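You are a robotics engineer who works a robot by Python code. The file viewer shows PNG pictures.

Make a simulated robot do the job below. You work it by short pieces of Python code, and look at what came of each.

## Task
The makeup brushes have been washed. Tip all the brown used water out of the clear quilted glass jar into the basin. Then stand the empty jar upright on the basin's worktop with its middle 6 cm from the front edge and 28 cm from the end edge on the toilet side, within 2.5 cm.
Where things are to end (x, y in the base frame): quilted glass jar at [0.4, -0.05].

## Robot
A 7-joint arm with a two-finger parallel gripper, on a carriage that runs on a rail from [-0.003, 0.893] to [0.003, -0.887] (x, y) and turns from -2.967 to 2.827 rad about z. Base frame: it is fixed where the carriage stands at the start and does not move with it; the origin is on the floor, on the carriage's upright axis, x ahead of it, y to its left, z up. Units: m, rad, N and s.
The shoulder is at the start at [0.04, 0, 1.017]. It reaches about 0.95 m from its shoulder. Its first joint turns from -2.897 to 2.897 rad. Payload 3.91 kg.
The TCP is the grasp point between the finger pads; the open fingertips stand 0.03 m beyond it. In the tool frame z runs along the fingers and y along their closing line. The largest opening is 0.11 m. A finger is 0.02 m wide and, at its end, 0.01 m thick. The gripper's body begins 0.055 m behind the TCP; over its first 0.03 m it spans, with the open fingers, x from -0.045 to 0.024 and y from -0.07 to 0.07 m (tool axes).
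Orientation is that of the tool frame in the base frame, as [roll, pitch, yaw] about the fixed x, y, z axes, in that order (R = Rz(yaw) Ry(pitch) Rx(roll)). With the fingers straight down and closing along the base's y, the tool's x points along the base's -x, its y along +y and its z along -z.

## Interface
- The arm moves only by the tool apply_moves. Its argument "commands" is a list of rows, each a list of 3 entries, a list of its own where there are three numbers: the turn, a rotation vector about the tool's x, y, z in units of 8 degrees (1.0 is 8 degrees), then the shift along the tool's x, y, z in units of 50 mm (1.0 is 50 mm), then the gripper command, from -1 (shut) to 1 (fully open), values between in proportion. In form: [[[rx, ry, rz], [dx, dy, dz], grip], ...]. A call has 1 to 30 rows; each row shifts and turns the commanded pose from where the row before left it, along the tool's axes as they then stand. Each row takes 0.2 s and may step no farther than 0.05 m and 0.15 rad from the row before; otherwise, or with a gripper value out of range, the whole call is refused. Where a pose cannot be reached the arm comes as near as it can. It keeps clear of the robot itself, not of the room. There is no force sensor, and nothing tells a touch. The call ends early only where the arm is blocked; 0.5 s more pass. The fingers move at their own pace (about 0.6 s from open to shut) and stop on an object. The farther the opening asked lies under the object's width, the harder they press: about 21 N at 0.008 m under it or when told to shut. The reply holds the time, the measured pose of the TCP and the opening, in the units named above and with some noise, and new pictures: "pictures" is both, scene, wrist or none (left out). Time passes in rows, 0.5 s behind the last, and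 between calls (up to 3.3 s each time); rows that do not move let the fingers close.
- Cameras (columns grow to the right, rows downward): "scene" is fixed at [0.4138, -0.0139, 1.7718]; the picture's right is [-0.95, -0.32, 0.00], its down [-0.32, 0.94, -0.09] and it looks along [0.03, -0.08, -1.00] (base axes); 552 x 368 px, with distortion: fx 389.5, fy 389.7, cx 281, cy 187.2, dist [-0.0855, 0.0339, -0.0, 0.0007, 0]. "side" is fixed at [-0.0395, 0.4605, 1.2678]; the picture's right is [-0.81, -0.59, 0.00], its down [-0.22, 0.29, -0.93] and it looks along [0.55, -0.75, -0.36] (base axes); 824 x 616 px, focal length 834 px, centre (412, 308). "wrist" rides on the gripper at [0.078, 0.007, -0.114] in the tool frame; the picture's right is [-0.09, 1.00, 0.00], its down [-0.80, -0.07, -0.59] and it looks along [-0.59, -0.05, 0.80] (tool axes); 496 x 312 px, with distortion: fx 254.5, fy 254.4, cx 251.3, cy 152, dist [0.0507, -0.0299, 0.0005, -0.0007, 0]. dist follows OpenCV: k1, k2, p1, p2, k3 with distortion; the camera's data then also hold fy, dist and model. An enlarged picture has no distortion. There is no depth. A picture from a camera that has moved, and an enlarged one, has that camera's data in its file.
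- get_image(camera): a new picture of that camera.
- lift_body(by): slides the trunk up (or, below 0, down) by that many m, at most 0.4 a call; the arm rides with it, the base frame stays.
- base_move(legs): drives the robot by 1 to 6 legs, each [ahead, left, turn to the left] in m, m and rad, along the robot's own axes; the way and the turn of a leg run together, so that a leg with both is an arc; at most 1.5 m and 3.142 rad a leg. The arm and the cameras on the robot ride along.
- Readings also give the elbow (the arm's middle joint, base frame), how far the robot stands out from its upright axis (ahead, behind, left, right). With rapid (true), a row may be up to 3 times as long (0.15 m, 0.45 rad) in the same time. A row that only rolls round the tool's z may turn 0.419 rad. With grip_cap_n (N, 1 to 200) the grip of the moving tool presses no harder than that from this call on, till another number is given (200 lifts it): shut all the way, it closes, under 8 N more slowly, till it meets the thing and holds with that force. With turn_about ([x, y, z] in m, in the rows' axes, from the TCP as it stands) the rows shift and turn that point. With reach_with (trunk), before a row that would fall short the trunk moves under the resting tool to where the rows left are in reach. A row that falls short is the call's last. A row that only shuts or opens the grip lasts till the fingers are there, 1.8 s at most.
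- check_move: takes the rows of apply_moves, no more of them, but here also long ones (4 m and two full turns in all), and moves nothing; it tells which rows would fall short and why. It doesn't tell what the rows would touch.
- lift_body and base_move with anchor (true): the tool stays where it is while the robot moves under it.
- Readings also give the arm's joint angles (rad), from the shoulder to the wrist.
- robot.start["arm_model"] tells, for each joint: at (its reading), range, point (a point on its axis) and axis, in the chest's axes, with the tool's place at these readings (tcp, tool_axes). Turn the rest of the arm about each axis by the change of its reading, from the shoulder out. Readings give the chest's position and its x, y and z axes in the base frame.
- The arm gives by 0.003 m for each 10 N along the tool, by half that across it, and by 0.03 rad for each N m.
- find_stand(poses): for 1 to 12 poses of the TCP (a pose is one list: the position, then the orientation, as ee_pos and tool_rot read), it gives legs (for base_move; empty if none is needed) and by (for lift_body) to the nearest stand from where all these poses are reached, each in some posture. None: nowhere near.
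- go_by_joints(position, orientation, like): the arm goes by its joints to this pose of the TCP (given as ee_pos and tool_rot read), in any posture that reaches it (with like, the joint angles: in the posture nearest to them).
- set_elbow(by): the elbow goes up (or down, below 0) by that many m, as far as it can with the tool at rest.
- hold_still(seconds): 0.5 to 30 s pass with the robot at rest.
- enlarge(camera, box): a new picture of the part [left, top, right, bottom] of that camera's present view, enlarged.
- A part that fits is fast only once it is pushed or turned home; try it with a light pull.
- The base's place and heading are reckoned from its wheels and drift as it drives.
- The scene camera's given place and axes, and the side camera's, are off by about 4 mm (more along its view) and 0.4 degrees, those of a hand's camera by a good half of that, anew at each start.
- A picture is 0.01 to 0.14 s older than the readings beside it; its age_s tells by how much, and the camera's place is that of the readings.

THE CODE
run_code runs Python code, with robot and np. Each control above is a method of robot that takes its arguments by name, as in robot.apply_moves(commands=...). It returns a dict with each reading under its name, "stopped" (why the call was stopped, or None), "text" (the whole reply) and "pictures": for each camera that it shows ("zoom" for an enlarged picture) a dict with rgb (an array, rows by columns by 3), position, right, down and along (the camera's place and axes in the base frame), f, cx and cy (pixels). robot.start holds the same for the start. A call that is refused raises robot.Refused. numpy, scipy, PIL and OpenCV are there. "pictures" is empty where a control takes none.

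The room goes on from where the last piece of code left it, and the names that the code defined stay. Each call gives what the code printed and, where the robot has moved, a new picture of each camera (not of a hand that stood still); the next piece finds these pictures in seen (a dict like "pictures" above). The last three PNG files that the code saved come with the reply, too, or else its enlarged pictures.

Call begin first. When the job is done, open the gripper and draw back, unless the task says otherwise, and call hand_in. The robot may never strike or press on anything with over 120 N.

Request:
begin()

```text
The code runs in /workdir/runs/start0.
time: 0.0
ee_pos: [0.3147, -0.3249, 1.0955]
tool_rot: [3.141, 0.0, -3.141]
gripper_width: 0.11
joint angles: [0.679, 0.101, -0.202, 1.833, 0.023, 1.21, -0.887]
elbow: [0.0931, -0.0532, 1.3922]
trunk travel left (down, up): [-0.462, 0.128]
robot x, y, heading: [-0.0034, 0.0042, -0.001]
stands out: [0.37, 0.209, 1.103, 1.097]
chest position: [-0.0012, 0.0004, 1.0173]
chest axes: [[1.0, 0.0, 0.0], [0.0, 1.0, 0.0], [0.0, 0.0, 1.0]]
at 0 s; pictures: scene, wrist, side
```

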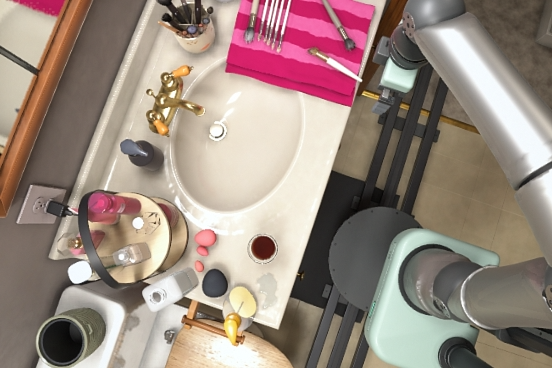

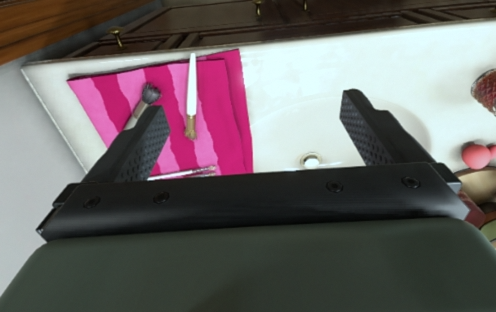

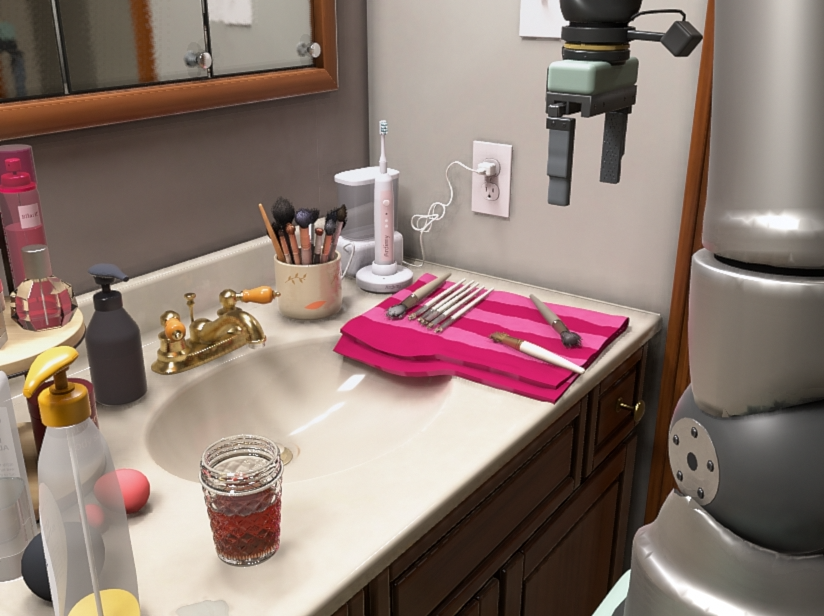

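```python
import pprint
s=robot.start
for k,v in s.items():
    if k not in('pictures',): print(k, v)
for c,p in s['pictures'].items():
    print(c,{k:v for k,v in p.items() if k!='rgb'})
r=robot.enlarge(camera='scene',box=[180,170,340,340])
r2=robot.enlarge(camera='side',box=[150,400,350,600])
r3=robot.enlarge(camera='scene',box=[140,20,380,260])
```

```text
stopped None
text time: 0.0
ee_pos: [0.3147, -0.3249, 1.0955]
tool_rot: [3.141, 0.0, -3.141]
gripper_width: 0.11
joint angles: [0.679, 0.101, -0.202, 1.833, 0.023, 1.21, -0.887]
elbow: [0.0931, -0.0532, 1.3922]
trunk travel left (down, up): [-0.462, 0.128]
robot x, y, heading: [-0.0034, 0.0042, -0.001]
stands out: [0.37, 0.209, 1.103, 1.097]
chest position: [-0.0012, 0.0004, 1.0173]
chest axes: [[1.0, 0.0, 0.0], [0.0, 1.0, 0.0], [0.0, 0.0, 1.0]]
time 0.0
ee_pos [0.3147, -0.3249, 1.0955]
tool_rot [3.141, 0.0, -3.141]
gripper_width 0.11
joint angles [0.679, 0.101, -0.202, 1.833, 0.023, 1.21, -0.887]
elbow [0.0931, -0.0532, 1.3922]
trunk travel left (down, up) [-0.462, 0.128]
robot x, y, heading [-0.0034, 0.0042, -0.001]
stands out [0.37, 0.209, 1.103, 1.097]
chest position [-0.0012, 0.0004, 1.0173]
chest axes [[1.0, 0.0, 0.0], [0.0, 1.0, 0.0], [0.0, 0.0, 1.0]]
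arm_model {'at': [0.67823, 0.10158, -0.20228, 1.83207, 0.02199, 1.21004, -0.88715], 'range': [[-2.86234, 2.86234], [-1.46608, 2.05949], [-2.56563, 2.56563], [0.03491, 2.56563], [-2.86234, 2.86234], [-2.00713, 2.00713], [-3.00197, 3.00197]], 'point': [[0.04, 0.0, -0.16], [0.04, 0.0, 0.0], [0.049, -0.0073, 0.1134], [0.0939, -0.0532, 0.3743], [0.1711, -0.1466, 0.369], [0.3158, -0.3241, 0.2826], [0.3158, -0.3241, 0.2126]], 'axis': [[0.0, 0.0, -1.0], [0.6274, 0.7787, 0.0], [0.079, -0.0636, 0.9948], [0.7702, 0.6375, -0.0204], [0.5911, -0.7253, -0.3529], [0.7752, 0.6317, 0.0002], [0.0001, 0.0001, -1.0]], 'slides': [False, False, False, False, False, False, False], 'tcp': [0.3158, -0.3241, 0.0776], 'tool_axes': [[-1.0, -0.0001, -0.0001], [-0.0001, 1.0, 0.0001], [0.0001, 0.0001, -1.0]]}
scene {'position': array([ 0.4138, -0.0139,  1.7718]), 'right': array([-0.9465, -0.3226,  0.    ]), 'down': array([-0.3214,  0.9429, -0.0871]), 'along': array([ 0.0281, -0.0824, -0.9962]), 'f': 389.5, 'cx': 281.0, 'cy': 187.2, 'fy': 389.7, 'dist': array([-0.0855,  0.0339, -0.    ,  0.0007,  0.    ]), 'model': 'radial', 'age_s': 0.039}
wrist {'position': array([ 0.2381, -0.3169,  1.2083]), 'right': array([ 0.0878,  0.9961, -0.0011]), 'down': array([ 0.7996, -0.0698,  0.5964]), 'along': array([ 0.594 , -0.0532, -0.8027]), 'f': 254.5, 'cx': 251.3, 'cy': 152.0, 'fy': 254.4, 'dist': array([ 0.0507, -0.0299,  0.0005, -0.0007,  0.    ]), 'model': 'radial', 'age_s': 0.038}
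side {'position': array([-0.0395,  0.4605,  1.2678]), 'right': array([-0.8064, -0.5913,  0.    ]), 'down': array([-0.2157,  0.2941, -0.9311]), 'along': array([ 0.5506, -0.7509, -0.3647]), 'f': 833.7, 'cx': 412.0, 'cy': 308.0, 'age_s': 0.029}
at 0 s; pictures: 002_zoom.png, 003_zoom.png, 004_zoom.png
```

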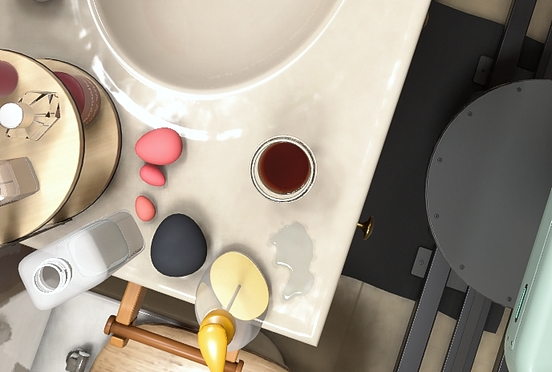

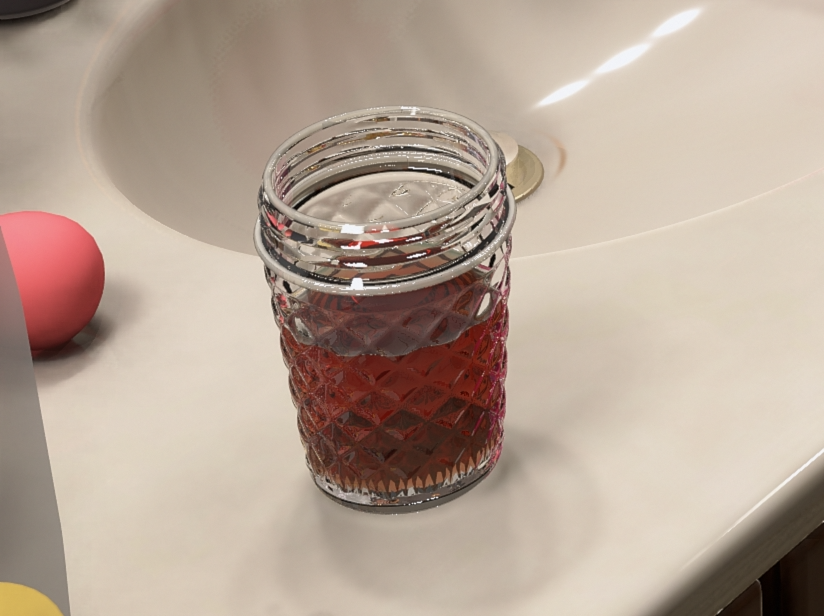

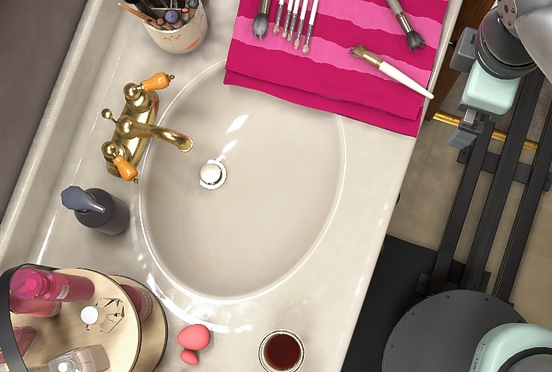

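```python
import cv2
from PIL import Image, ImageDraw
from scipy.spatial.transform import Rotation as Rot
def ray(p,u,v):
    fy=p.get('fy',p['f'])
    if 'dist' in p and p['dist'] is not None:
        K=np.array([[p['f'],0,p['cx']],[0,fy,p['cy']],[0,0,1.]])
        x,y=cv2.undistortPoints(np.array([[[u,v]]],float),K,np.array(p['dist'],float))[0,0]
    else: x,y=(u-p['cx'])/p['f'],(v-p['cy'])/fy
    d=x*np.array(p['right'])+y*np.array(p['down'])+np.array(p['along'])
    return np.array(p['position']),d/np.linalg.norm(d)
def onz(p,u,v,z):
    o,d=ray(p,u,v); return o+d*(z-o[2])/d[2]
def tri(*obs):
    A=np.zeros((3,3));b=np.zeros(3);R=[ray(*o) for o in obs]
    for o,d in R:
        M=np.eye(3)-np.outer(d,d);A+=M;b+=M@o
    X=np.linalg.solve(A,b)
    return X,[round(float(np.linalg.norm(np.cross(X-o,d))),4) for o,d in R]
def proj(p,X):
    X=np.atleast_2d(X)-p['position']
    c=np.stack([X@p['right'],X@p['down'],X@p['along']],1)
    K=np.array([[p['f'],0,p['cx']],[0,p.get('fy',p['f']),p['cy']],[0,0,1.]])
    d=np.array(p.get('dist',np.zeros(5)),float)
    return cv2.projectPoints(c.reshape(-1,1,3),np.zeros(3),np.zeros(3),K,d)[0].reshape(-1,2)
np.set_printoptions(precision=4,suppress=True)
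P0=s['pictures']
zs=r['pictures']['zoom'];zj=r2['pictures']['zoom'];zb=r3['pictures']['zoom']
for z in (zs,zj,zb): print({k:v for k,v in z.items() if k!='rgb'},z['rgb'].shape)
print('jar top',tri((zs,283.5,168),(zj,384,167)))
print('drain',tri((zb,211,172),(zj,497,148)))
print('ball',tri((zs,159,146),(P0['side'],122,491)))
print('corner far',tri((P0['wrist'],22,67),(P0['side'],661,316)))
print('towel corner',tri((P0['scene'],351,106),(P0['side'],555,402),(P0['wrist'],240,49)))
print('brush tip',tri((P0['scene'],362,81),(P0['side'],584,371),(P0['wrist'],193,53)))
print('spout',tri((zb,187,143),(P0['side'],259,341)))
```

```text
{'position': array([ 0.4138, -0.0139,  1.7718]), 'right': array([-0.9465, -0.3226,  0.    ]), 'down': array([-0.3214,  0.9429, -0.0871]), 'along': array([ 0.0281, -0.0824, -0.9962]), 'f': 838.6, 'cx': 322.4, 'cy': 37.2, 'age_s': 0.039} (372, 552, 3)
{'position': array([-0.0395,  0.4605,  1.2678]), 'right': array([-0.8064, -0.5913,  0.    ]), 'down': array([-0.2157,  0.2941, -0.9311]), 'along': array([ 0.5506, -0.7509, -0.3647]), 'f': 2567.7, 'cx': 911.0, 'cy': -283.4, 'age_s': 0.029} (616, 824, 3)
{'position': array([ 0.4138, -0.0139,  1.7718]), 'right': array([-0.9465, -0.3226,  0.    ]), 'down': array([-0.3214,  0.9429, -0.0871]), 'along': array([ 0.0281, -0.0824, -0.9962]), 'f': 591.2, 'cx': 309.2, 'cy': 260.1, 'age_s': 0.039} (372, 552, 3)
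jar top (array([0.4335, 0.0558, 0.8988]), [0.0012, 0.0012])
drain (array([ 0.6667, -0.2005,  0.6981]), [0.0024, 0.0024])
ball (array([0.5751, 0.0833, 0.8214]), [0.0003, 0.0003])
corner far (array([ 0.3412, -0.6836,  0.8055]), [0.0, 0.0])
towel corner (array([ 0.3407, -0.3448,  0.8076]), [0.0029, 0.0016, 0.0016])
brush tip (array([ 0.336 , -0.4115,  0.8234]), [0.0029, 0.0019, 0.0012])
spout (array([ 0.6868, -0.2049,  0.8447]), [0.0011, 0.0011])
at 0 s; pictures: none, as the robot has not moved
```

```python
for z in (0.795,0.80,0.805):
    print(z,'corner',onz(zs,317,346,z),'front',onz(zs,430,0,z),onz(zb,420,135,z),onz(zb,343,370,z),'end',onz(zs,200,306,z),onz(zs,130,283,z))
    print('  side front',onz(P0['side'],330,605,z),onz(P0['side'],661,316,z))
    print('  jar bottom front pt', onz(zj,405,513,z))
# jar rim
zt=0.8988
print([onz(zj,*q,zt) for q in [(260,190),(507,150),(400,106),(370,232)]])
print([onz(zs,*q,zt) for q in [(250,168),(317,168),(283,134),(283,202)]])
for q in [(140,215),(150,130),(225,62),(345,130),(340,200),(300,268),(240,299),(170,275)]: print(q,onz(zb,*q,0.8))
for n,q in dict(black=(179,245),ypump=(217,335),ybase=(240,285),pink=(159,146),clearb=(120,240),puddle=(294,250)).items(): print(n,onz(zs,*q,0.82))
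print('pump top',tri((zs,217,325),(P0['side'],58,358)))
a=robot.enlarge(camera='scene',box=[230,215,300,285]);b=robot.enlarge(camera='side',box=[170,425,315,570])
```

```text
0.795 corner [0.3339 0.2396 0.795 ] front [ 0.336  -0.1769  0.795 ] [ 0.3326 -0.3559  0.795 ] [0.3311 0.0579 0.795 ] end [0.4741 0.2407 0.795 ] [0.5582 0.2423 0.795 ]
  side front [0.336  0.0613 0.795 ] [ 0.3498 -0.7096  0.795 ]
  jar bottom front pt [0.4254 0.0675 0.795 ]
0.8 corner [0.3343 0.2383 0.8   ] front [ 0.3363 -0.1761  0.8   ] [ 0.333  -0.3542  0.8   ] [0.3315 0.0576 0.8   ] end [0.4738 0.2394 0.8   ] [0.5575 0.241  0.8   ]
  side front [0.332  0.0655 0.8   ] [ 0.3457 -0.6972  0.8   ]
  jar bottom front pt [0.4205 0.0717 0.8   ]
0.805 corner [0.3347 0.237  0.805 ] front [ 0.3367 -0.1753  0.805 ] [ 0.3334 -0.3524  0.805 ] [0.3319 0.0572 0.805 ] end [0.4735 0.2381 0.805 ] [0.5567 0.2397 0.805 ]
  side front [0.3281 0.0698 0.805 ] [ 0.3416 -0.6848  0.805 ]
  jar bottom front pt [0.4156 0.0758 0.805 ]
[array([0.4526, 0.0843, 0.8988]), array([0.4138, 0.0304, 0.8988]), array([0.4553, 0.0312, 0.8988]), array([0.4135, 0.081 , 0.8988])]
[array([0.4654, 0.0661, 0.8988]), array([0.4   , 0.0438, 0.8988]), array([0.4446, 0.0222, 0.8988]), array([0.4219, 0.0878, 0.8988])]
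(140, 215) [ 0.7315 -0.0748  0.8   ]
(150, 130) [ 0.7656 -0.2158  0.8   ]
(225, 62) [ 0.6857 -0.368   0.8   ]
(345, 130) [ 0.4551 -0.3217  0.8   ]
(340, 200) [ 0.4251 -0.2059  0.8   ]
(300, 268) [ 0.4513 -0.077   0.8   ]
(240, 299) [0.528 0.003 0.8  ]
(170, 275) [0.6502 0.003  0.8   ]
black [0.517  0.1791 0.82  ]
ypump [0.4443 0.2576 0.82  ]
ybase [0.4381 0.1984 0.82  ]
pink [0.5752 0.0832 0.82  ]
clearb [0.5811 0.1952 0.82  ]
puddle [0.3938 0.1429 0.82  ]
pump top (array([0.4425, 0.1919, 1.0354]), [0.0041, 0.0041])
at 0 s; pictures: 005_zoom.png, 006_zoom.png
```

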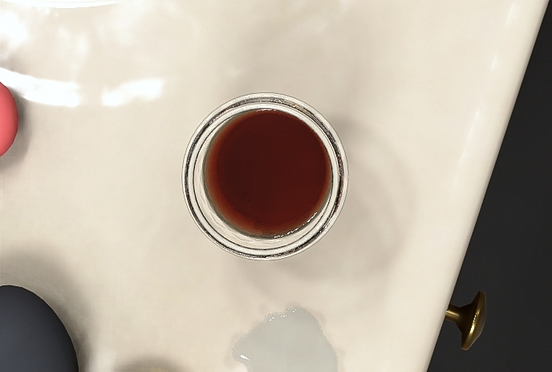

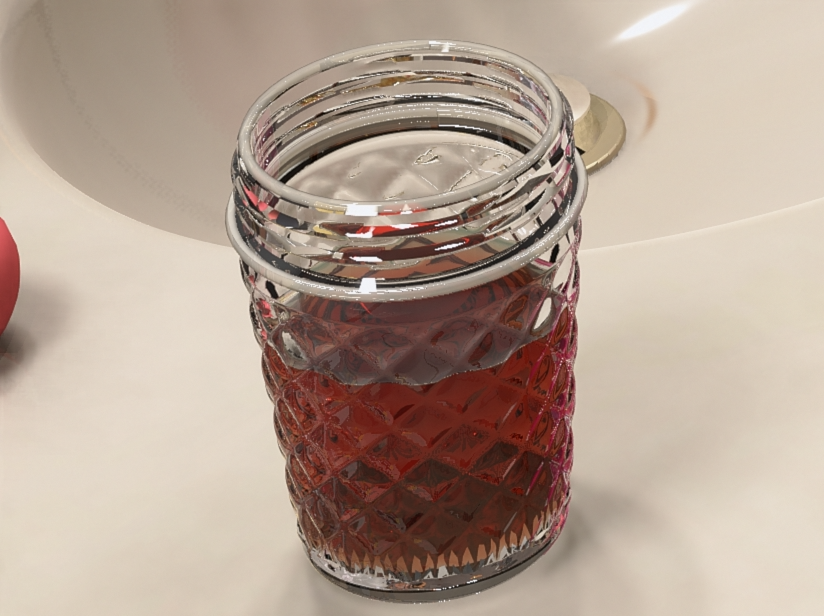

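```python
from scipy.optimize import least_squares
AM=s['arm_model'];Q0=np.array(AM['at']);RNG=np.array(AM['range']);PT=np.array(AM['point']);AX=np.array(AM['axis']);AX/=np.linalg.norm(AX,axis=1)[:,None]
T0=np.array(AM['tcp']);R0=np.array(AM['tool_axes']).T
def fk(q,chest=np.array([-0.0012,0.0004,1.0173])):
    R=np.eye(3);t=np.zeros(3);pts=[]
    for i in range(7):
        pts.append(R@PT[i]+t+chest)
        Ri=Rot.from_rotvec(AX[i]*(q[i]-Q0[i])).as_matrix()
        t=R@(PT[i]-Ri@PT[i])+t;R=R@Ri
    return R@T0+t+chest,R@R0,np.array(pts)
def ik(p,R,q0,chest,w=0.01):
    def f(q):
        a,B,_=fk(q,chest)
        return np.r_[(a-p)*3,Rot.from_matrix(B@R.T).as_rotvec(),w*(q-q0)]
    o=least_squares(f,np.clip(q0,RNG[:,0]+1e-3,RNG[:,1]-1e-3),bounds=(RNG[:,0],RNG[:,1]))
    return o.x,np.linalg.norm(o.fun[:6])
def side_R(psi,a):
    psi,a=np.radians([psi,a])
    z=np.array([np.cos(psi)*np.cos(a),np.sin(psi)*np.cos(a),-np.sin(a)])
    x=np.array([np.cos(psi)*np.sin(a),np.sin(psi)*np.sin(a),np.cos(a)])
    return np.stack([x,np.cross(z,x),z],1)
JAR=np.array([0.4335,0.056,0.856])
rng=np.random.default_rng(0)
for cy,cz,psi in [(0,1.017,0),(0,1.14,0),(-0.3,1.017,0),(-0.3,1.017,25),(-0.3,1.14,25),(0.3,1.017,0),(0.3,1.14,0)]:
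    ch=np.array([0,cy,cz]);R=side_R(psi,18);sol=[]
    for k in range(14):
        q,e=ik(JAR-0.09*R[:,2],R,rng.uniform(RNG[:,0],RNG[:,1])*0.6,ch,0.003)
        if e<2e-3:
            m=np.min(np.minimum(q-RNG[:,0],RNG[:,1]-q));sol.append((m,q))
    sol.sort(key=lambda t:-t[0])
    print(cy,cz,psi)
    for m,q in sol[:3]: print('   ',round(m,2),q.round(2),'elbow',fk(q,ch)[2][3].round(2))
```

```text
0 1.017 0
0 1.14 0
-0.3 1.017 0
    0.29 [-1.08  0.68  0.2   2.27 -1.85  1.32 -0.24] elbow [ 0.16 -0.06  1.29]
    0.29 [-1.28  0.67 -0.02  2.27 -1.8   1.19 -0.2 ] elbow [ 0.12 -0.05  1.29]
    0.29 [-2.3   1.4  -1.26  2.27 -0.67  0.05 -0.83] elbow [-0.18  0.01  1.07]
-0.3 1.017 25
    0.0 [ 0.14  1.48  1.27  2.56  0.22 -1.89  1.95] elbow [ 0.42 -0.32  1.04]
    0.0 [-0.86  0.61  0.19  2.56 -2.54  1.34 -0.08] elbow [ 0.2  -0.11  1.31]
    0.0 [-1.96  0.98 -0.97  2.56 -2.73  0.89  0.77] elbow [-0.06  0.01  1.21]
-0.3 1.14 25
    0.16 [-0.19  1.36  0.74  2.41  0.17 -1.85  2.49] elbow [ 0.41 -0.2   1.19]
    0.16 [-0.75  1.07  0.26  2.41 -2.66  1.64 -0.06] elbow [ 0.29 -0.05  1.29]
    0.16 [-0.93  1.04  0.1   2.41 -2.6   1.56  0.08] elbow [ 0.24 -0.02  1.3 ]
0.3 1.017 0
0.3 1.14 0
    0.14 [ 0.83  1.07 -0.27  2.42  2.16  1.64 -0.15] elbow [0.27 0.03 1.29]
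    0.0 [ 0.39  1.28 -0.65  2.42 -0.75 -2.01 -2.98] elbow [0.38 0.14 1.22]
    0.0 [ 0.39  1.28 -0.65  2.42 -0.75 -2.01 -2.98] elbow [0.38 0.14 1.22]
at 0 s; pictures: none, as the robot has not moved
```

```python
def rz(R,phi): return R@Rot.from_euler('z',phi,degrees=True).as_matrix()
A=20
for cy,cz,psi in [(-0.38,1.10,10),(-0.42,1.08,15),(-0.45,1.05,20),(-0.45,1.10,20)]:
    ch=np.array([0,cy,cz]);R=side_R(psi,A)
    print(cy,cz,psi)
    q=np.array([-1.0,0.8,0.1,2.0,-2.0,1.3,-0.2])
    PL=np.array([0.397,-0.046,0.856])
    for n,p,RR in [('pre',JAR-0.09*R[:,2],R),('grasp',JAR,R),('over',np.array([.585,-.12,.89]),R)]+[('r%d'%f,np.array([.585,-.14,.87]),rz(R,f)) for f in (50,100,145)]+[('place',PL,R),('back',PL-0.09*R[:,2],R)]:
        if n=='place': q=qg
        q,e=ik(p,RR,q,ch,0.004)
        if n=='grasp': qg=q
        print('  ',n,round(e,4),q.round(2),'elbow',fk(q,ch)[2][3].round(2))
```

```text
-0.38 1.1 10
   pre 0.0 [-1.11  0.91  0.18  2.11 -2.05  1.28 -0.19] elbow [ 0.18 -0.09  1.31]
   grasp 0.0 [-1.01  1.01  0.11  1.93 -2.17  1.17 -0.23] elbow [ 0.22 -0.09  1.27]
   over 0.0 [-0.62  0.9  -0.06  2.07 -2.71  1.04 -0.03] elbow [ 0.3  -0.2   1.31]
   r50 0.0 [-0.34  0.96  0.2   2.08 -2.79  1.16  0.66] elbow [ 0.35 -0.26  1.29]
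   r100 0.0 [-0.09  1.04  0.49  2.08 -2.83  1.24  1.3 ] elbow [ 0.38 -0.33  1.27]
   r145 0.0 [ 0.05  1.11  0.64  2.08 -2.86  1.28  1.93] elbow [ 0.39 -0.37  1.24]
   place 0.0 [-0.98  0.96  0.09  2.26 -2.29  1.33  0.01] elbow [ 0.22 -0.1   1.29]
   back 0.0 [-1.09  0.88  0.2   2.43 -2.11  1.43  0.06] elbow [ 0.18 -0.1   1.31]
-0.42 1.08 15
   pre 0.0 [-1.11  0.87  0.18  2.08 -2.1   1.23 -0.26] elbow [ 0.17 -0.14  1.3 ]
   grasp 0.0 [-1.02  0.98  0.12  1.88 -2.21  1.11 -0.3 ] elbow [ 0.21 -0.13  1.26]
   over 0.0 [-0.62  0.86 -0.02  2.03 -2.75  0.99 -0.09] elbow [ 0.29 -0.24  1.3 ]
   r50 0.0 [-0.35  0.92  0.25  2.05 -2.81  1.1   0.61] elbow [ 0.34 -0.3   1.28]
   r100 0.0 [-0.1   1.01  0.55  2.05 -2.84  1.18  1.23] elbow [ 0.38 -0.37  1.25]
   r145 0.0001 [ 0.02  1.08  0.68  2.05 -2.86  1.21  1.89] elbow [ 0.39 -0.4   1.23]
   place 0.0 [-0.98  0.91  0.11  2.22 -2.33  1.27 -0.07] elbow [ 0.22 -0.15  1.28]
   back 0.0 [-1.09  0.81  0.2   2.4  -2.16  1.38 -0.03] elbow [ 0.17 -0.15  1.31]
-0.45 1.05 20
   pre 0.0 [-1.1   0.8   0.18  2.07 -2.16  1.16 -0.33] elbow [ 0.17 -0.18  1.29]
   grasp 0.0 [-1.02  0.93  0.13  1.86 -2.26  1.04 -0.37] elbow [ 0.21 -0.17  1.25]
   over 0.0 [-0.6   0.8   0.03  2.02 -2.8   0.91 -0.13] elbow [ 0.28 -0.28  1.29]
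   r50 0.0 [-0.33  0.86  0.31  2.04 -2.85  1.02  0.56] elbow [ 0.33 -0.34  1.27]
   r100 0.0 [-0.08  0.96  0.61  2.04 -2.86  1.09  1.17] elbow [ 0.37 -0.4   1.24]
   r145 0.0002 [ 0.01  1.02  0.72  2.04 -2.86  1.12  1.86] elbow [ 0.38 -0.43  1.22]
   place 0.0 [-0.98  0.83  0.12  2.21 -2.38  1.2  -0.15] elbow [ 0.21 -0.19  1.28]
   back 0.0 [-1.07  0.72  0.2   2.41 -2.23  1.31 -0.11] elbow [ 0.17 -0.2   1.31]
-0.45 1.1 20
   pre 0.0 [-1.11  0.92  0.17  2.03 -2.2   1.2  -0.25] elbow [ 0.18 -0.16  1.3 ]
   grasp 0.0 [-1.03  1.05  0.11  1.8  -2.29  1.08 -0.3 ] elbow [ 0.21 -0.15  1.26]
   over 0.0 [-0.64  0.92 -0.01  1.98 -2.83  0.98 -0.07] elbow [ 0.3  -0.26  1.3 ]
   r50 0.0072 [-0.68  0.97 -0.1   1.99 -2.86  1.02  0.9 ] elbow [ 0.3  -0.24  1.29]
   r100 0.0072 [-0.69  0.97 -0.11  1.99 -2.86  1.02  1.78] elbow [ 0.3  -0.24  1.29]
   r145 0.0072 [-0.69  0.97 -0.11  1.99 -2.86  1.02  2.56] elbow [ 0.3  -0.24  1.29]
   place 0.0 [-1.    0.97  0.1   2.15 -2.41  1.26 -0.08] elbow [ 0.22 -0.17  1.28]
   back 0.0 [-1.09  0.87  0.18  2.35 -2.27  1.38 -0.03] elbow [ 0.18 -0.17  1.32]
at 0 s; pictures: none, as the robot has not moved
```

```python
ST={'last':s}
def pose(r=None):
    r=r or ST['last']; return np.array(r['ee_pos']),Rot.from_euler('xyz',r['tool_rot']).as_matrix()
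def show(r):
    ST['last']=r
    print('t',r['time'],'pos',r['ee_pos'],'rot',r['tool_rot'],'w',r['gripper_width'],'q',r['joint angles'],'elbow',r['elbow'],'base',r['robot x, y, heading'],'chest',r['chest position'],'stopped',r['stopped'])
    return r
def rows_from(poses,grip,start=None):
    p,R=start or pose();rows=[]
    for p2,R2 in poses:
        rv=Rot.from_matrix(R.T@R2).as_rotvec()/np.radians(8);d=R.T@(p2-p)/0.05
        rows.append([rv.tolist(),d.tolist(),grip]);p,R=p2,R2
    return rows
def line(p2,R2,start=None,v=0.02,w=0.08,n=None,smooth=True):
    p,R=start or pose();p2=np.array(p2,float)
    rv=Rot.from_matrix(R.T@R2).as_rotvec()
    k=1.5 if smooth else 1
    n=n or max(2,int(np.ceil(k*max(np.linalg.norm(p2-p)/v,np.linalg.norm(rv)/w))))
    out=[]
    for i in range(1,n+1):
        t=i/n
        if smooth:t=t*t*(3-2*t)
        out.append((p+(p2-p)*t,R@Rot.from_rotvec(rv*t).as_matrix()))
    return out
def run(poses,grip,start=None,**kw):
    rows=rows_from(poses,grip,start)
    for i in range(0,len(rows),30):
        r=robot.apply_moves(commands=rows[i:i+30],**kw);ST['last']=r
        if r['stopped']: print(r['text']);break
    show(r)
    p,R=pose();print('  err',(p-poses[-1][0]).round(4),np.degrees(Rot.from_matrix(R@poses[-1][1].T).as_rotvec()).round(2))
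    return r
p,R=pose()
run(line([0.36,-0.15,1.14],R,v=0.035),1)
show(robot.lift_body(by=0.06))
r=show(robot.base_move(legs=[[0,-0.42,0]],anchor=True));print(r['text'])
```

```text
t 2.0 pos [0.3588, -0.1471, 1.1389] rot [-3.14, 0.0, -3.141] w 0.11 q [0.447, -0.117, 0.014, 1.943, 0.0, 1.314, -0.433] elbow [0.0332, 0.0049, 1.3991] base [-0.0034, 0.0042, -0.001] chest [-0.0012, 0.0005, 1.0173] stopped None
  err [-0.0012  0.0029 -0.0011] [-0.13 -0.   -0.  ]
t 3.3 pos [0.3579, -0.1482, 1.1992] rot [3.141, 0.0, -3.141] w 0.11 q [0.466, -0.117, 0.03, 1.941, 0.003, 1.316, -0.438] elbow [0.0346, 0.0044, 1.4599] base [-0.0034, 0.0042, -0.001] chest [-0.0009, 0.0005, 1.0775] stopped None
t 12.5 pos [0.3585, -0.1499, 1.1994] rot [3.141, 0.0, -3.141] w 0.11 q [-0.03, 0.075, 0.719, 1.756, -0.051, 1.33, 0.759] elbow [0.0963, -0.393, 1.4518] base [0.0015, -0.4249, 0.005] chest [0.0022, -0.4219, 1.0759] stopped None
time: 12.5
ee_pos: [0.3585, -0.1499, 1.1994]
tool_rot: [3.141, 0.0, -3.141]
gripper_width: 0.11
joint angles: [-0.03, 0.075, 0.719, 1.756, -0.051, 1.33, 0.759]
elbow: [0.0963, -0.393, 1.4518]
trunk travel left (down, up): [-0.522, 0.068]
robot x, y, heading: [0.0015, -0.4249, 0.005]
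stands out: [0.412, 0.209, 1.526, 0.675]
chest position: [0.0022, -0.4219, 1.0759]
chest axes: [[1.0, 0.0, 0.0001], [0.0, 1.0, -0.0001], [-0.0001, 0.0001, 1.0]]
at 12 s; pictures: scene, wrist, side
```

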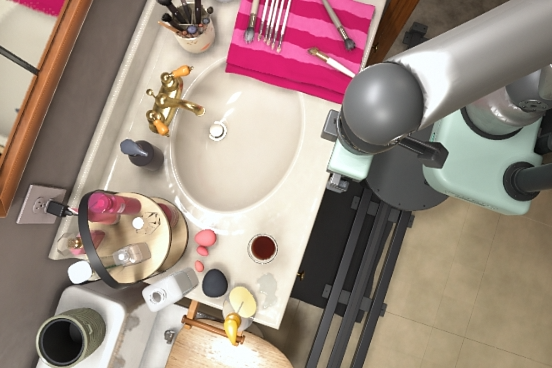

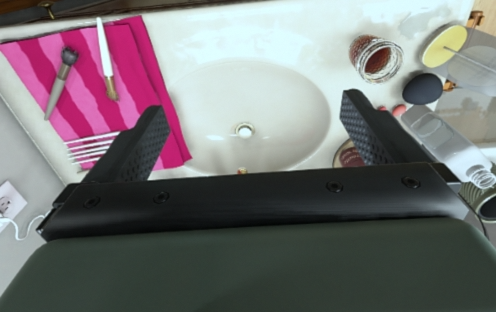

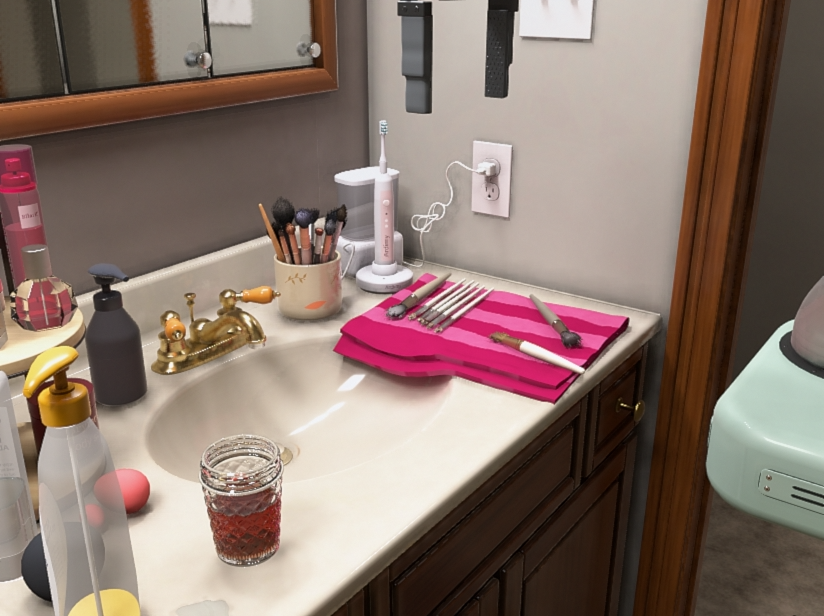

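```python
W1=seen['wrist']
CH=np.array(ST['last']['chest position']);qc=np.array(ST['last']['joint angles'])
print(fk(qc,CH)[0],pose()[0])
RG=side_R(5,20)
tp=np.array([0.38,-0.03,1.10])
qt,e=ik(tp,RG,np.array([-1.0,0.5,0.1,2.0,-1.9,1.3,-0.2]),CH,0.004);print(qt.round(2),e)
for t in np.linspace(0,1,11):
    q=qc+(qt-qc)*t;a,B,pts=fk(q,CH)
    print(round(t,1),a.round(2),'z',B[:,2].round(2),'cam',(a+B@[0.1,0,-0.114]).round(2),'elbow',pts[3].round(2),'wrist',pts[5].round(2))
print('jar top',tri((W1,380,61),(zs,283.5,168),(zj,384,167)))
```

```text
[ 0.3594 -0.1498  1.1983] [ 0.3585 -0.1499  1.1994]
[-1.03  0.3   0.19  2.17 -1.72  1.07 -0.73] 2.1579342082881933e-05
0.0 [ 0.36 -0.15  1.2 ] z [-0. -0. -1.] cam [ 0.26 -0.15  1.31] elbow [ 0.1  -0.4   1.45] wrist [ 0.36 -0.15  1.4 ]
0.1 [ 0.37 -0.16  1.18] z [ 0.09 -0.13 -0.99] cam [ 0.26 -0.17  1.28] elbow [ 0.11 -0.39  1.45] wrist [ 0.35 -0.13  1.38]
0.2 [ 0.38 -0.17  1.16] z [ 0.19 -0.23 -0.95] cam [ 0.27 -0.19  1.26] elbow [ 0.11 -0.38  1.45] wrist [ 0.34 -0.12  1.36]
0.3 [ 0.39 -0.17  1.15] z [ 0.3  -0.31 -0.9 ] cam [ 0.28 -0.2   1.25] elbow [ 0.12 -0.38  1.45] wrist [ 0.33 -0.1   1.33]
0.4 [ 0.4  -0.16  1.14] z [ 0.42 -0.36 -0.83] cam [ 0.3  -0.21  1.24] elbow [ 0.12 -0.37  1.45] wrist [ 0.31 -0.09  1.31]
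0.5 [ 0.41 -0.15  1.13] z [ 0.55 -0.38 -0.75] cam [ 0.32 -0.2   1.24] elbow [ 0.12 -0.35  1.44] wrist [ 0.29 -0.08  1.28]
0.6 [ 0.41 -0.14  1.12] z [ 0.66 -0.35 -0.66] cam [ 0.33 -0.19  1.24] elbow [ 0.13 -0.34  1.44] wrist [ 0.28 -0.07  1.26]
0.7 [ 0.41 -0.12  1.12] z [ 0.77 -0.29 -0.57] cam [ 0.34 -0.16  1.25] elbow [ 0.13 -0.33  1.44] wrist [ 0.26 -0.06  1.24]
0.8 [ 0.41 -0.09  1.11] z [ 0.85 -0.19 -0.48] cam [ 0.34 -0.12  1.25] elbow [ 0.12 -0.32  1.43] wrist [ 0.23 -0.05  1.21]
0.9 [ 0.4  -0.06  1.11] z [ 0.91 -0.07 -0.41] cam [ 0.33 -0.08  1.24] elbow [ 0.12 -0.3   1.43] wrist [ 0.21 -0.05  1.19]
1.0 [ 0.38 -0.03  1.1 ] z [ 0.94  0.08 -0.34] cam [ 0.31 -0.04  1.23] elbow [ 0.11 -0.29  1.43] wrist [ 0.19 -0.05  1.17]
jar top (array([0.4324, 0.054 , 0.8953]), [0.0054, 0.0013, 0.0045])
at 12 s; pictures: none, as the robot has not moved
```

```python
r=show(robot.go_by_joints(position=tp.tolist(),orientation=Rot.from_matrix(RG).as_euler('xyz').tolist(),like=qt.tolist()))
PRE=JAR-0.11*RG[:,2]
path=line(PRE+[0,0,0.02],RG,n=8,smooth=False)
c=robot.check_move(commands=rows_from(path,1));print(c['text'])
```

```text
t 15.2 pos [0.3801, -0.0301, 1.1008] rot [-3.138, -1.22, 0.085] w 0.11 q [-0.995, 0.311, 0.23, 2.168, -1.73, 1.077, -0.726] elbow [0.1156, -0.2915, 1.426] base [0.0015, -0.4249, 0.005] chest [0.0015, -0.4219, 1.0773] stopped None
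every row is in reach
at 15 s; pictures: scene, wrist, side
```

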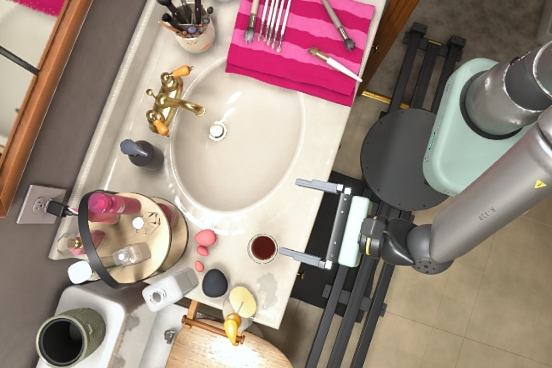

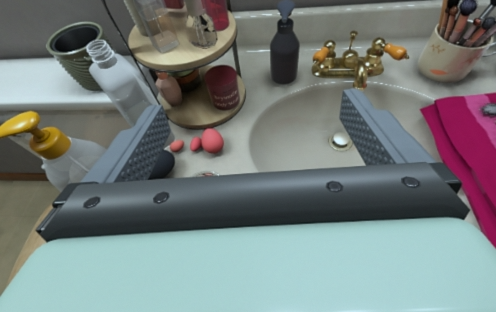

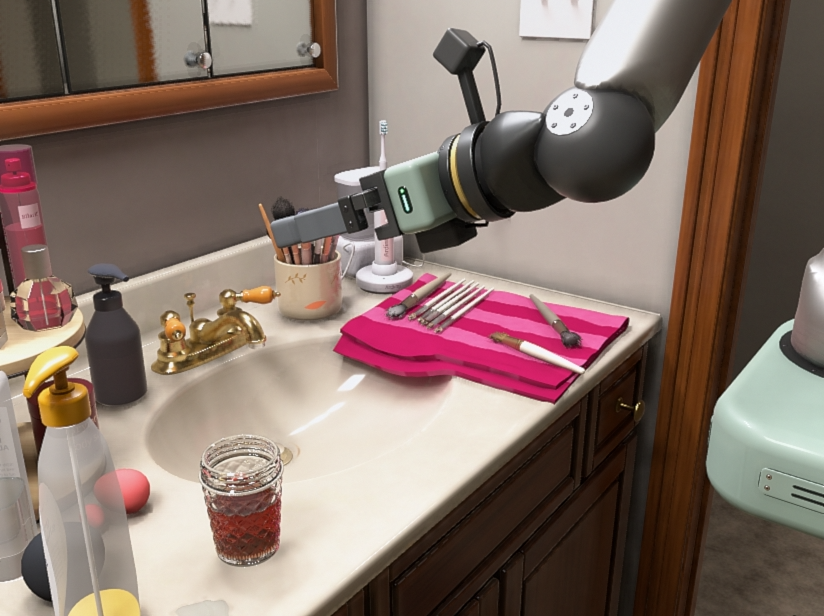

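```python
W2=seen['wrist']
run(line(PRE,RG,v=0.03),1)
w=robot.get_image(camera='wrist')['pictures']['wrist']
sc=robot.enlarge(camera='scene',box=[215,195,365,305])['pictures']['zoom']
sd=robot.enlarge(camera='side',box=[170,330,570,616])['pictures']['zoom']
p,R=pose()
def mark(pic,pts,name):
    im=Image.fromarray(pic['rgb'].astype(np.uint8));d=ImageDraw.Draw(im)
    for u,v in proj(pic,np.array(pts)): d.ellipse([u-2,v-2,u+2,v+2],fill=(0,255,0))
    im.save(name)
tips=[p+R@[x,y,0.03] for x in(-.01,.01) for y in(-.055,.055)]
circ=lambda c,r:[np.array(c)+[r*np.cos(t),r*np.sin(t),0] for t in np.linspace(0,2*np.pi,13)[:-1]]
pts=tips+circ([0.4335,0.056,0.8988],0.033)+circ([0.4335,0.056,0.80],0.028)
mark(w,pts,'w.png');mark(sc,pts,'sc.png');mark(sd,pts,'sd.png')
```

```text
t 17.9 pos [0.331, 0.0488, 0.8924] rot [3.128, -1.222, 0.097] w 0.11 q [-1.189, 0.887, 0.208, 1.948, -1.813, 1.285, -0.374] elbow [0.152, -0.1236, 1.287] base [0.0015, -0.4249, 0.005] chest [0.003, -0.4219, 1.0769] stopped None
  err [ 0.0005  0.0018 -0.0012] [-0.26 -0.04 -0.17]
at 18 s; pictures: scene, wrist, side, w.png, sc.png, sd.png
```

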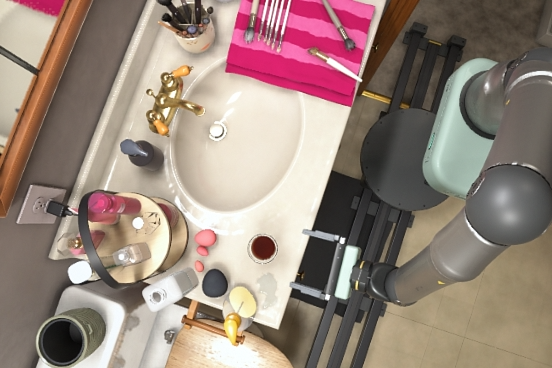

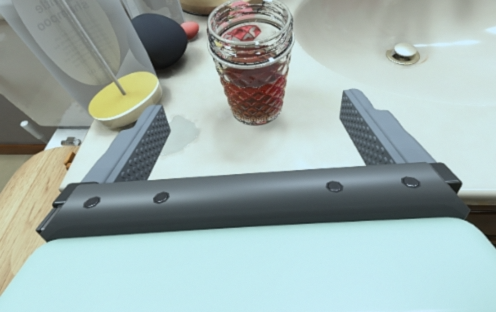

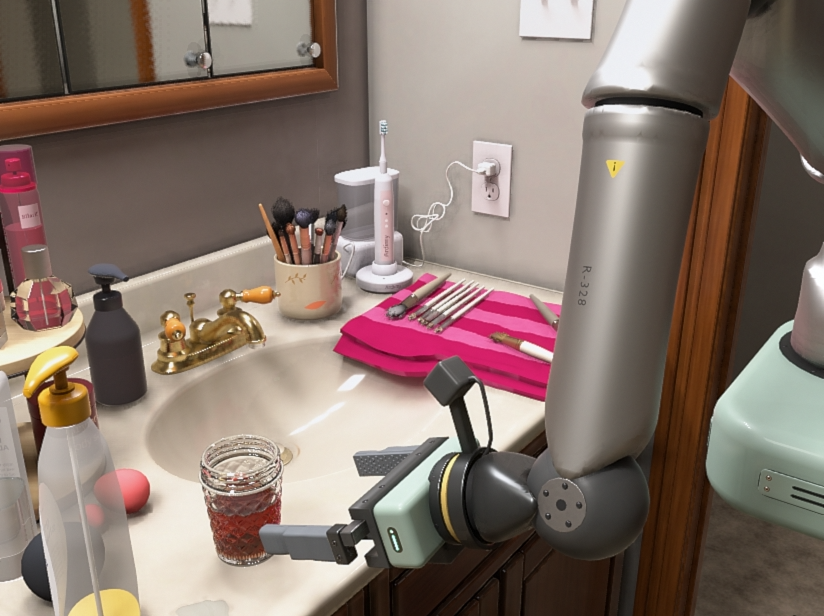

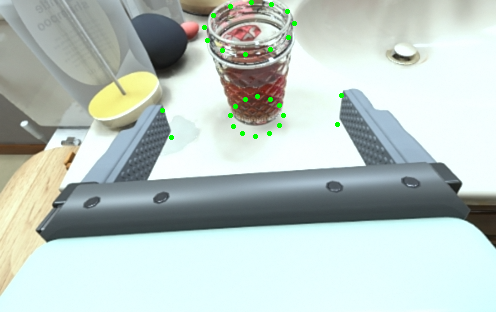

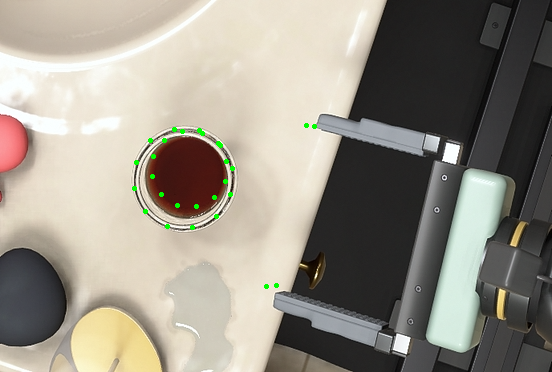

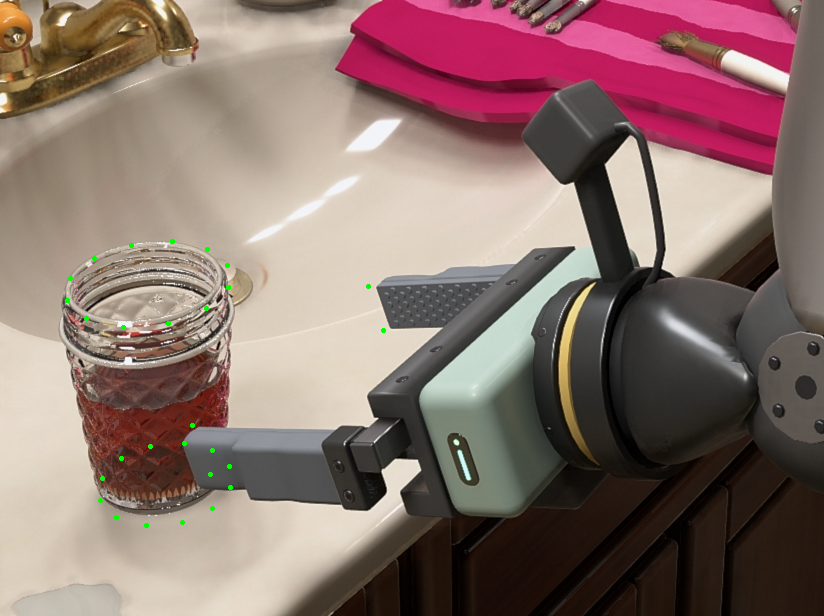

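```python
wz=robot.enlarge(camera='wrist',box=[150,0,370,140])['pictures']['zoom']
s2=robot.enlarge(camera='side',box=[240,430,420,570])['pictures']['zoom']
c2=robot.enlarge(camera='scene',box=[275,218,345,302])['pictures']['zoom']
print(wz['rgb'].shape,s2['rgb'].shape,c2['rgb'].shape)
print(np.array(tips))
```

```text
(312, 496, 3) (616, 824, 3) (372, 552, 3)
[[ 0.3511  0.1056  0.8725]
 [ 0.3603 -0.004   0.873 ]
 [ 0.3579  0.1063  0.8913]
 [ 0.3671 -0.0033  0.8918]]
at 18 s; pictures: 019_zoom.png, 020_zoom.png, 021_zoom.png
```

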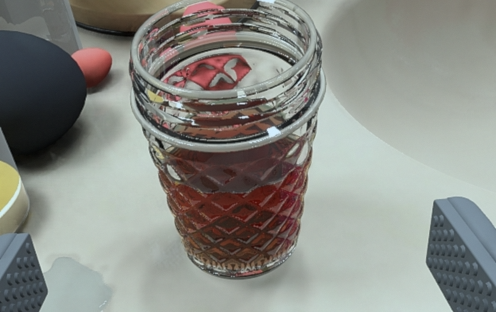

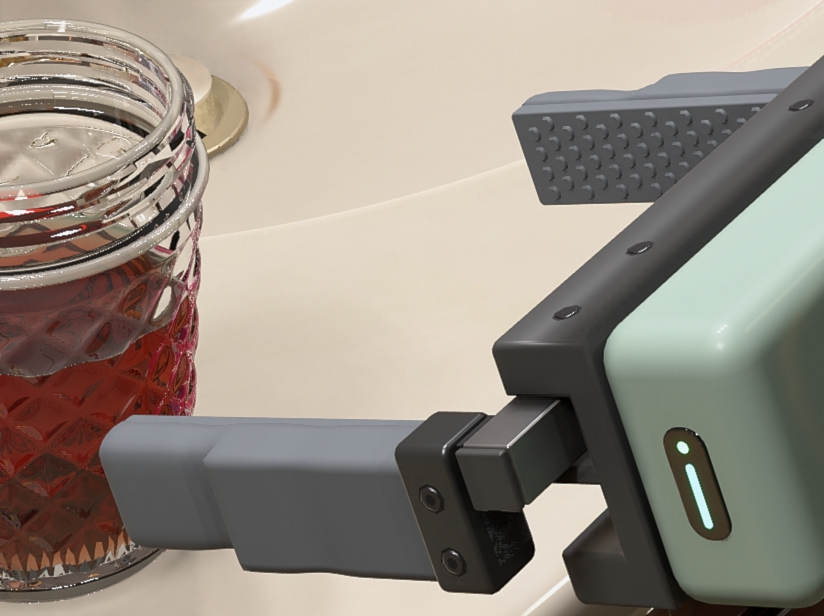

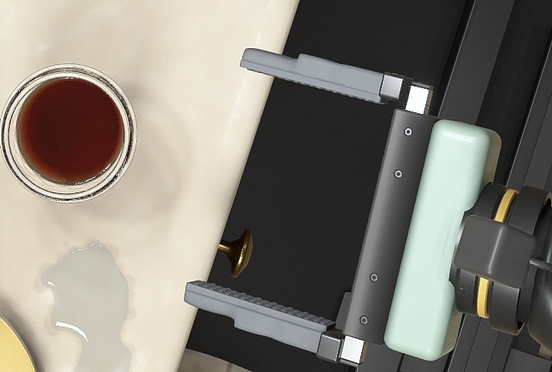

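```python
t1=tri((s2,513,115),(c2,240,66));t2=tri((s2,124,418),(c2,187,283))
print(t1,t1[0]-tips[3]);print(t2,t2[0]-tips[2])
print('lower',tri((s2,542,205),(c2,249,68)),tips[1])
# rim outer edge circle fit per camera set
bz=b['pictures']['zoom'];az=a['pictures']['zoom'] if isinstance(a,dict) else None
def fitc(obs,z=None,r=None):
    def f(x):
        zz=z if z is not None else x[2]; rr=r if r is not None else x[3]
        return [np.hypot(*(onz(pc,u,v,zz)[:2]-x[:2]))-rr for pc,L in obs for u,v in L]+[1e-4*(x[2]-.9),1e-4*(x[3]-.033)]
    o=least_squares(f,[.435,.056,.9,.033]);return o.x,np.abs(o.fun).max()
rim_side=[(238,140),(270,88),(340,54),(430,40),(510,55),(565,110),(540,165),(470,200),(370,216),(280,197)]
rim_w=[(130,50),(142,22),(170,4),(285,5),(310,25),(316,48),(296,77),(255,96),(205,101),(160,88),(138,70)]
print('side z.899',fitc([(bz,rim_side)],z=.899))
for z in (.895,.899,.903,.907): print('wrist',z,fitc([(wz,rim_w)],z=z))
bot_side=[(305,555),(330,585),(400,603),(470,596),(530,570),(565,530)]
bot_w=[(186,252),(200,269),(235,279),(270,271),(292,255)]
for z in (.80,.805,.81): print(z,'bot side',fitc([(bz,bot_side)],z=z),'bot wrist',fitc([(wz,bot_w)],z=z))
```

```text
(array([ 0.3613, -0.0033,  0.8939]), [0.001, 0.001]) [-0.0058  0.      0.0021]
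(array([0.3521, 0.1088, 0.8939]), [0.0011, 0.0011]) [-0.0058  0.0025  0.0026]
lower (array([ 0.3553, -0.0038,  0.8758]), [0.0008, 0.0008]) [ 0.3603 -0.004   0.873 ]
side z.899 (array([0.4345, 0.0572, 0.9   , 0.0323]), np.float64(0.0007040258450636133))
wrist 0.895 (array([0.449 , 0.0578, 0.9   , 0.0333]), np.float64(0.001988969942870157))
wrist 0.899 (array([0.4418, 0.057 , 0.9   , 0.0321]), np.float64(0.0019165776543925706))
wrist 0.903 (array([0.4346, 0.0562, 0.9   , 0.0309]), np.float64(0.0018441850959825187))
wrist 0.907 (array([0.4275, 0.0554, 0.9   , 0.0297]), np.float64(0.0017717934437234545))
0.8 bot side (array([0.4401, 0.0524, 0.9   , 0.0279]), np.float64(0.00029726254507710104)) bot wrist (array([0.4483, 0.0568, 0.9   , 0.0284]), np.float64(0.0003843436534474165))
0.805 bot side (array([0.435 , 0.0568, 0.9   , 0.0276]), np.float64(0.00029408530390689566)) bot wrist (array([0.4435, 0.0563, 0.9   , 0.0278]), np.float64(0.0003749652489116184))
0.81 bot side (array([0.4299, 0.0612, 0.9   , 0.0273]), np.float64(0.0002909080449273668)) bot wrist (array([0.4387, 0.0558, 0.9   , 0.0271]), np.float64(0.00036558634940017654))
at 18 s; pictures: none, as the robot has not moved
```

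```python
G=np.array([0.4395,0.056,0.853])
run(line(G,RG,v=0.012),1)
c3=robot.enlarge(camera='scene',box=[220,205,330,290])['pictures']['zoom']
s3=robot.enlarge(camera='side',box=[150,380,450,616])['pictures']['zoom']
```

```text
t 21.1 pos [0.4378, 0.0558, 0.8539] rot [-3.13, -1.221, 0.075] w 0.11 q [-1.066, 1.012, 0.108, 1.772, -1.969, 1.138, -0.391] elbow [0.2049, -0.1212, 1.2465] base [0.0015, -0.4249, 0.005] chest [0.0029, -0.422, 1.0769] stopped None
  err [-0.0017 -0.0002  0.0009] [ 0.22  0.06 -0.08]
at 21 s; pictures: scene, wrist, side, 023_zoom.png, 024_zoom.png
```

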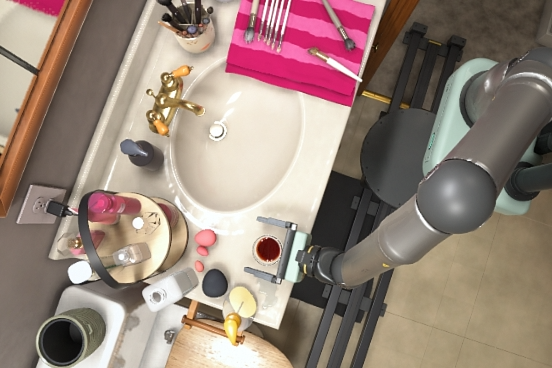

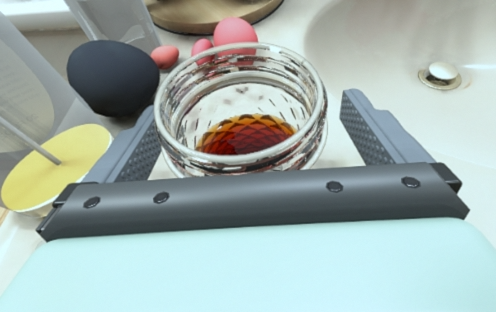

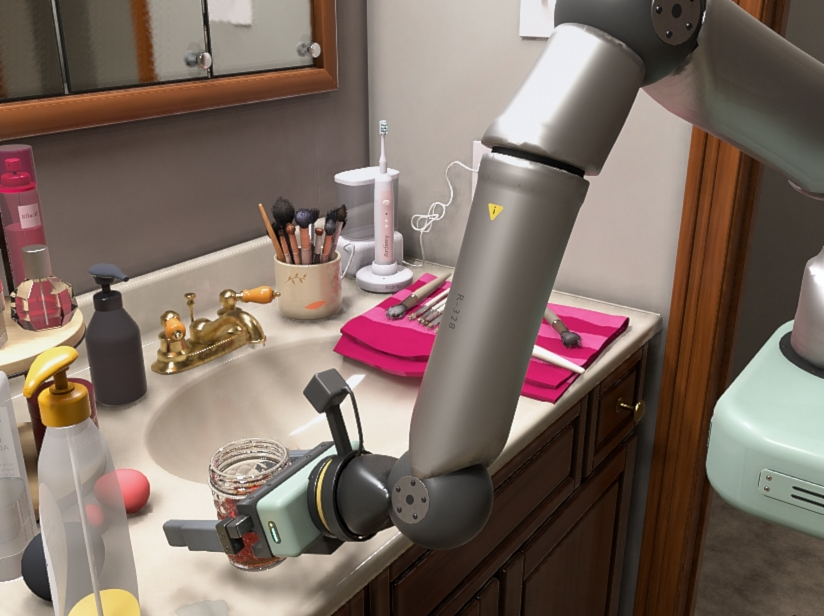

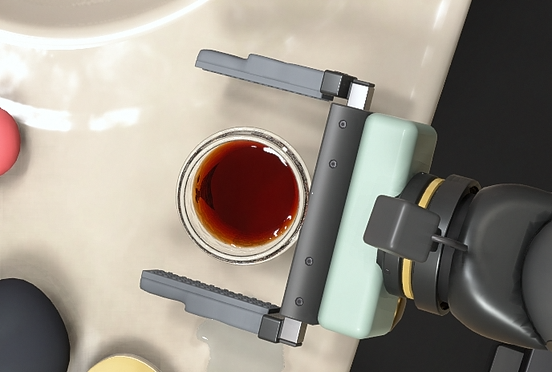

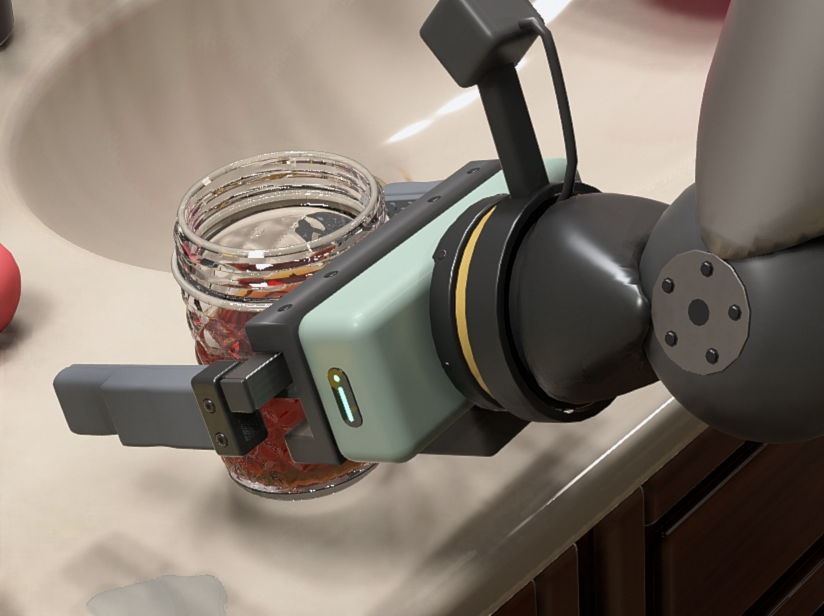

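```python
show(robot.hold_still(seconds=1.5))
a2=robot.enlarge(camera='scene',box=[230,215,300,285])['pictures']['zoom']
b2=robot.enlarge(camera='side',box=[170,425,315,580])['pictures']['zoom']
w2=robot.enlarge(camera='wrist',box=[120,20,380,200])['pictures']['zoom']
```

```text
t 23.1 pos [0.4376, 0.0559, 0.8537] rot [-3.13, -1.221, 0.075] w 0.11 q [-1.066, 1.012, 0.108, 1.772, -1.969, 1.138, -0.389] elbow [0.2049, -0.1212, 1.2465] base [0.0015, -0.4249, 0.005] chest [0.003, -0.422, 1.0769] stopped None
at 23 s; pictures: scene, wrist, side, 027_zoom.png, 028_zoom.png, 029_zoom.png
```

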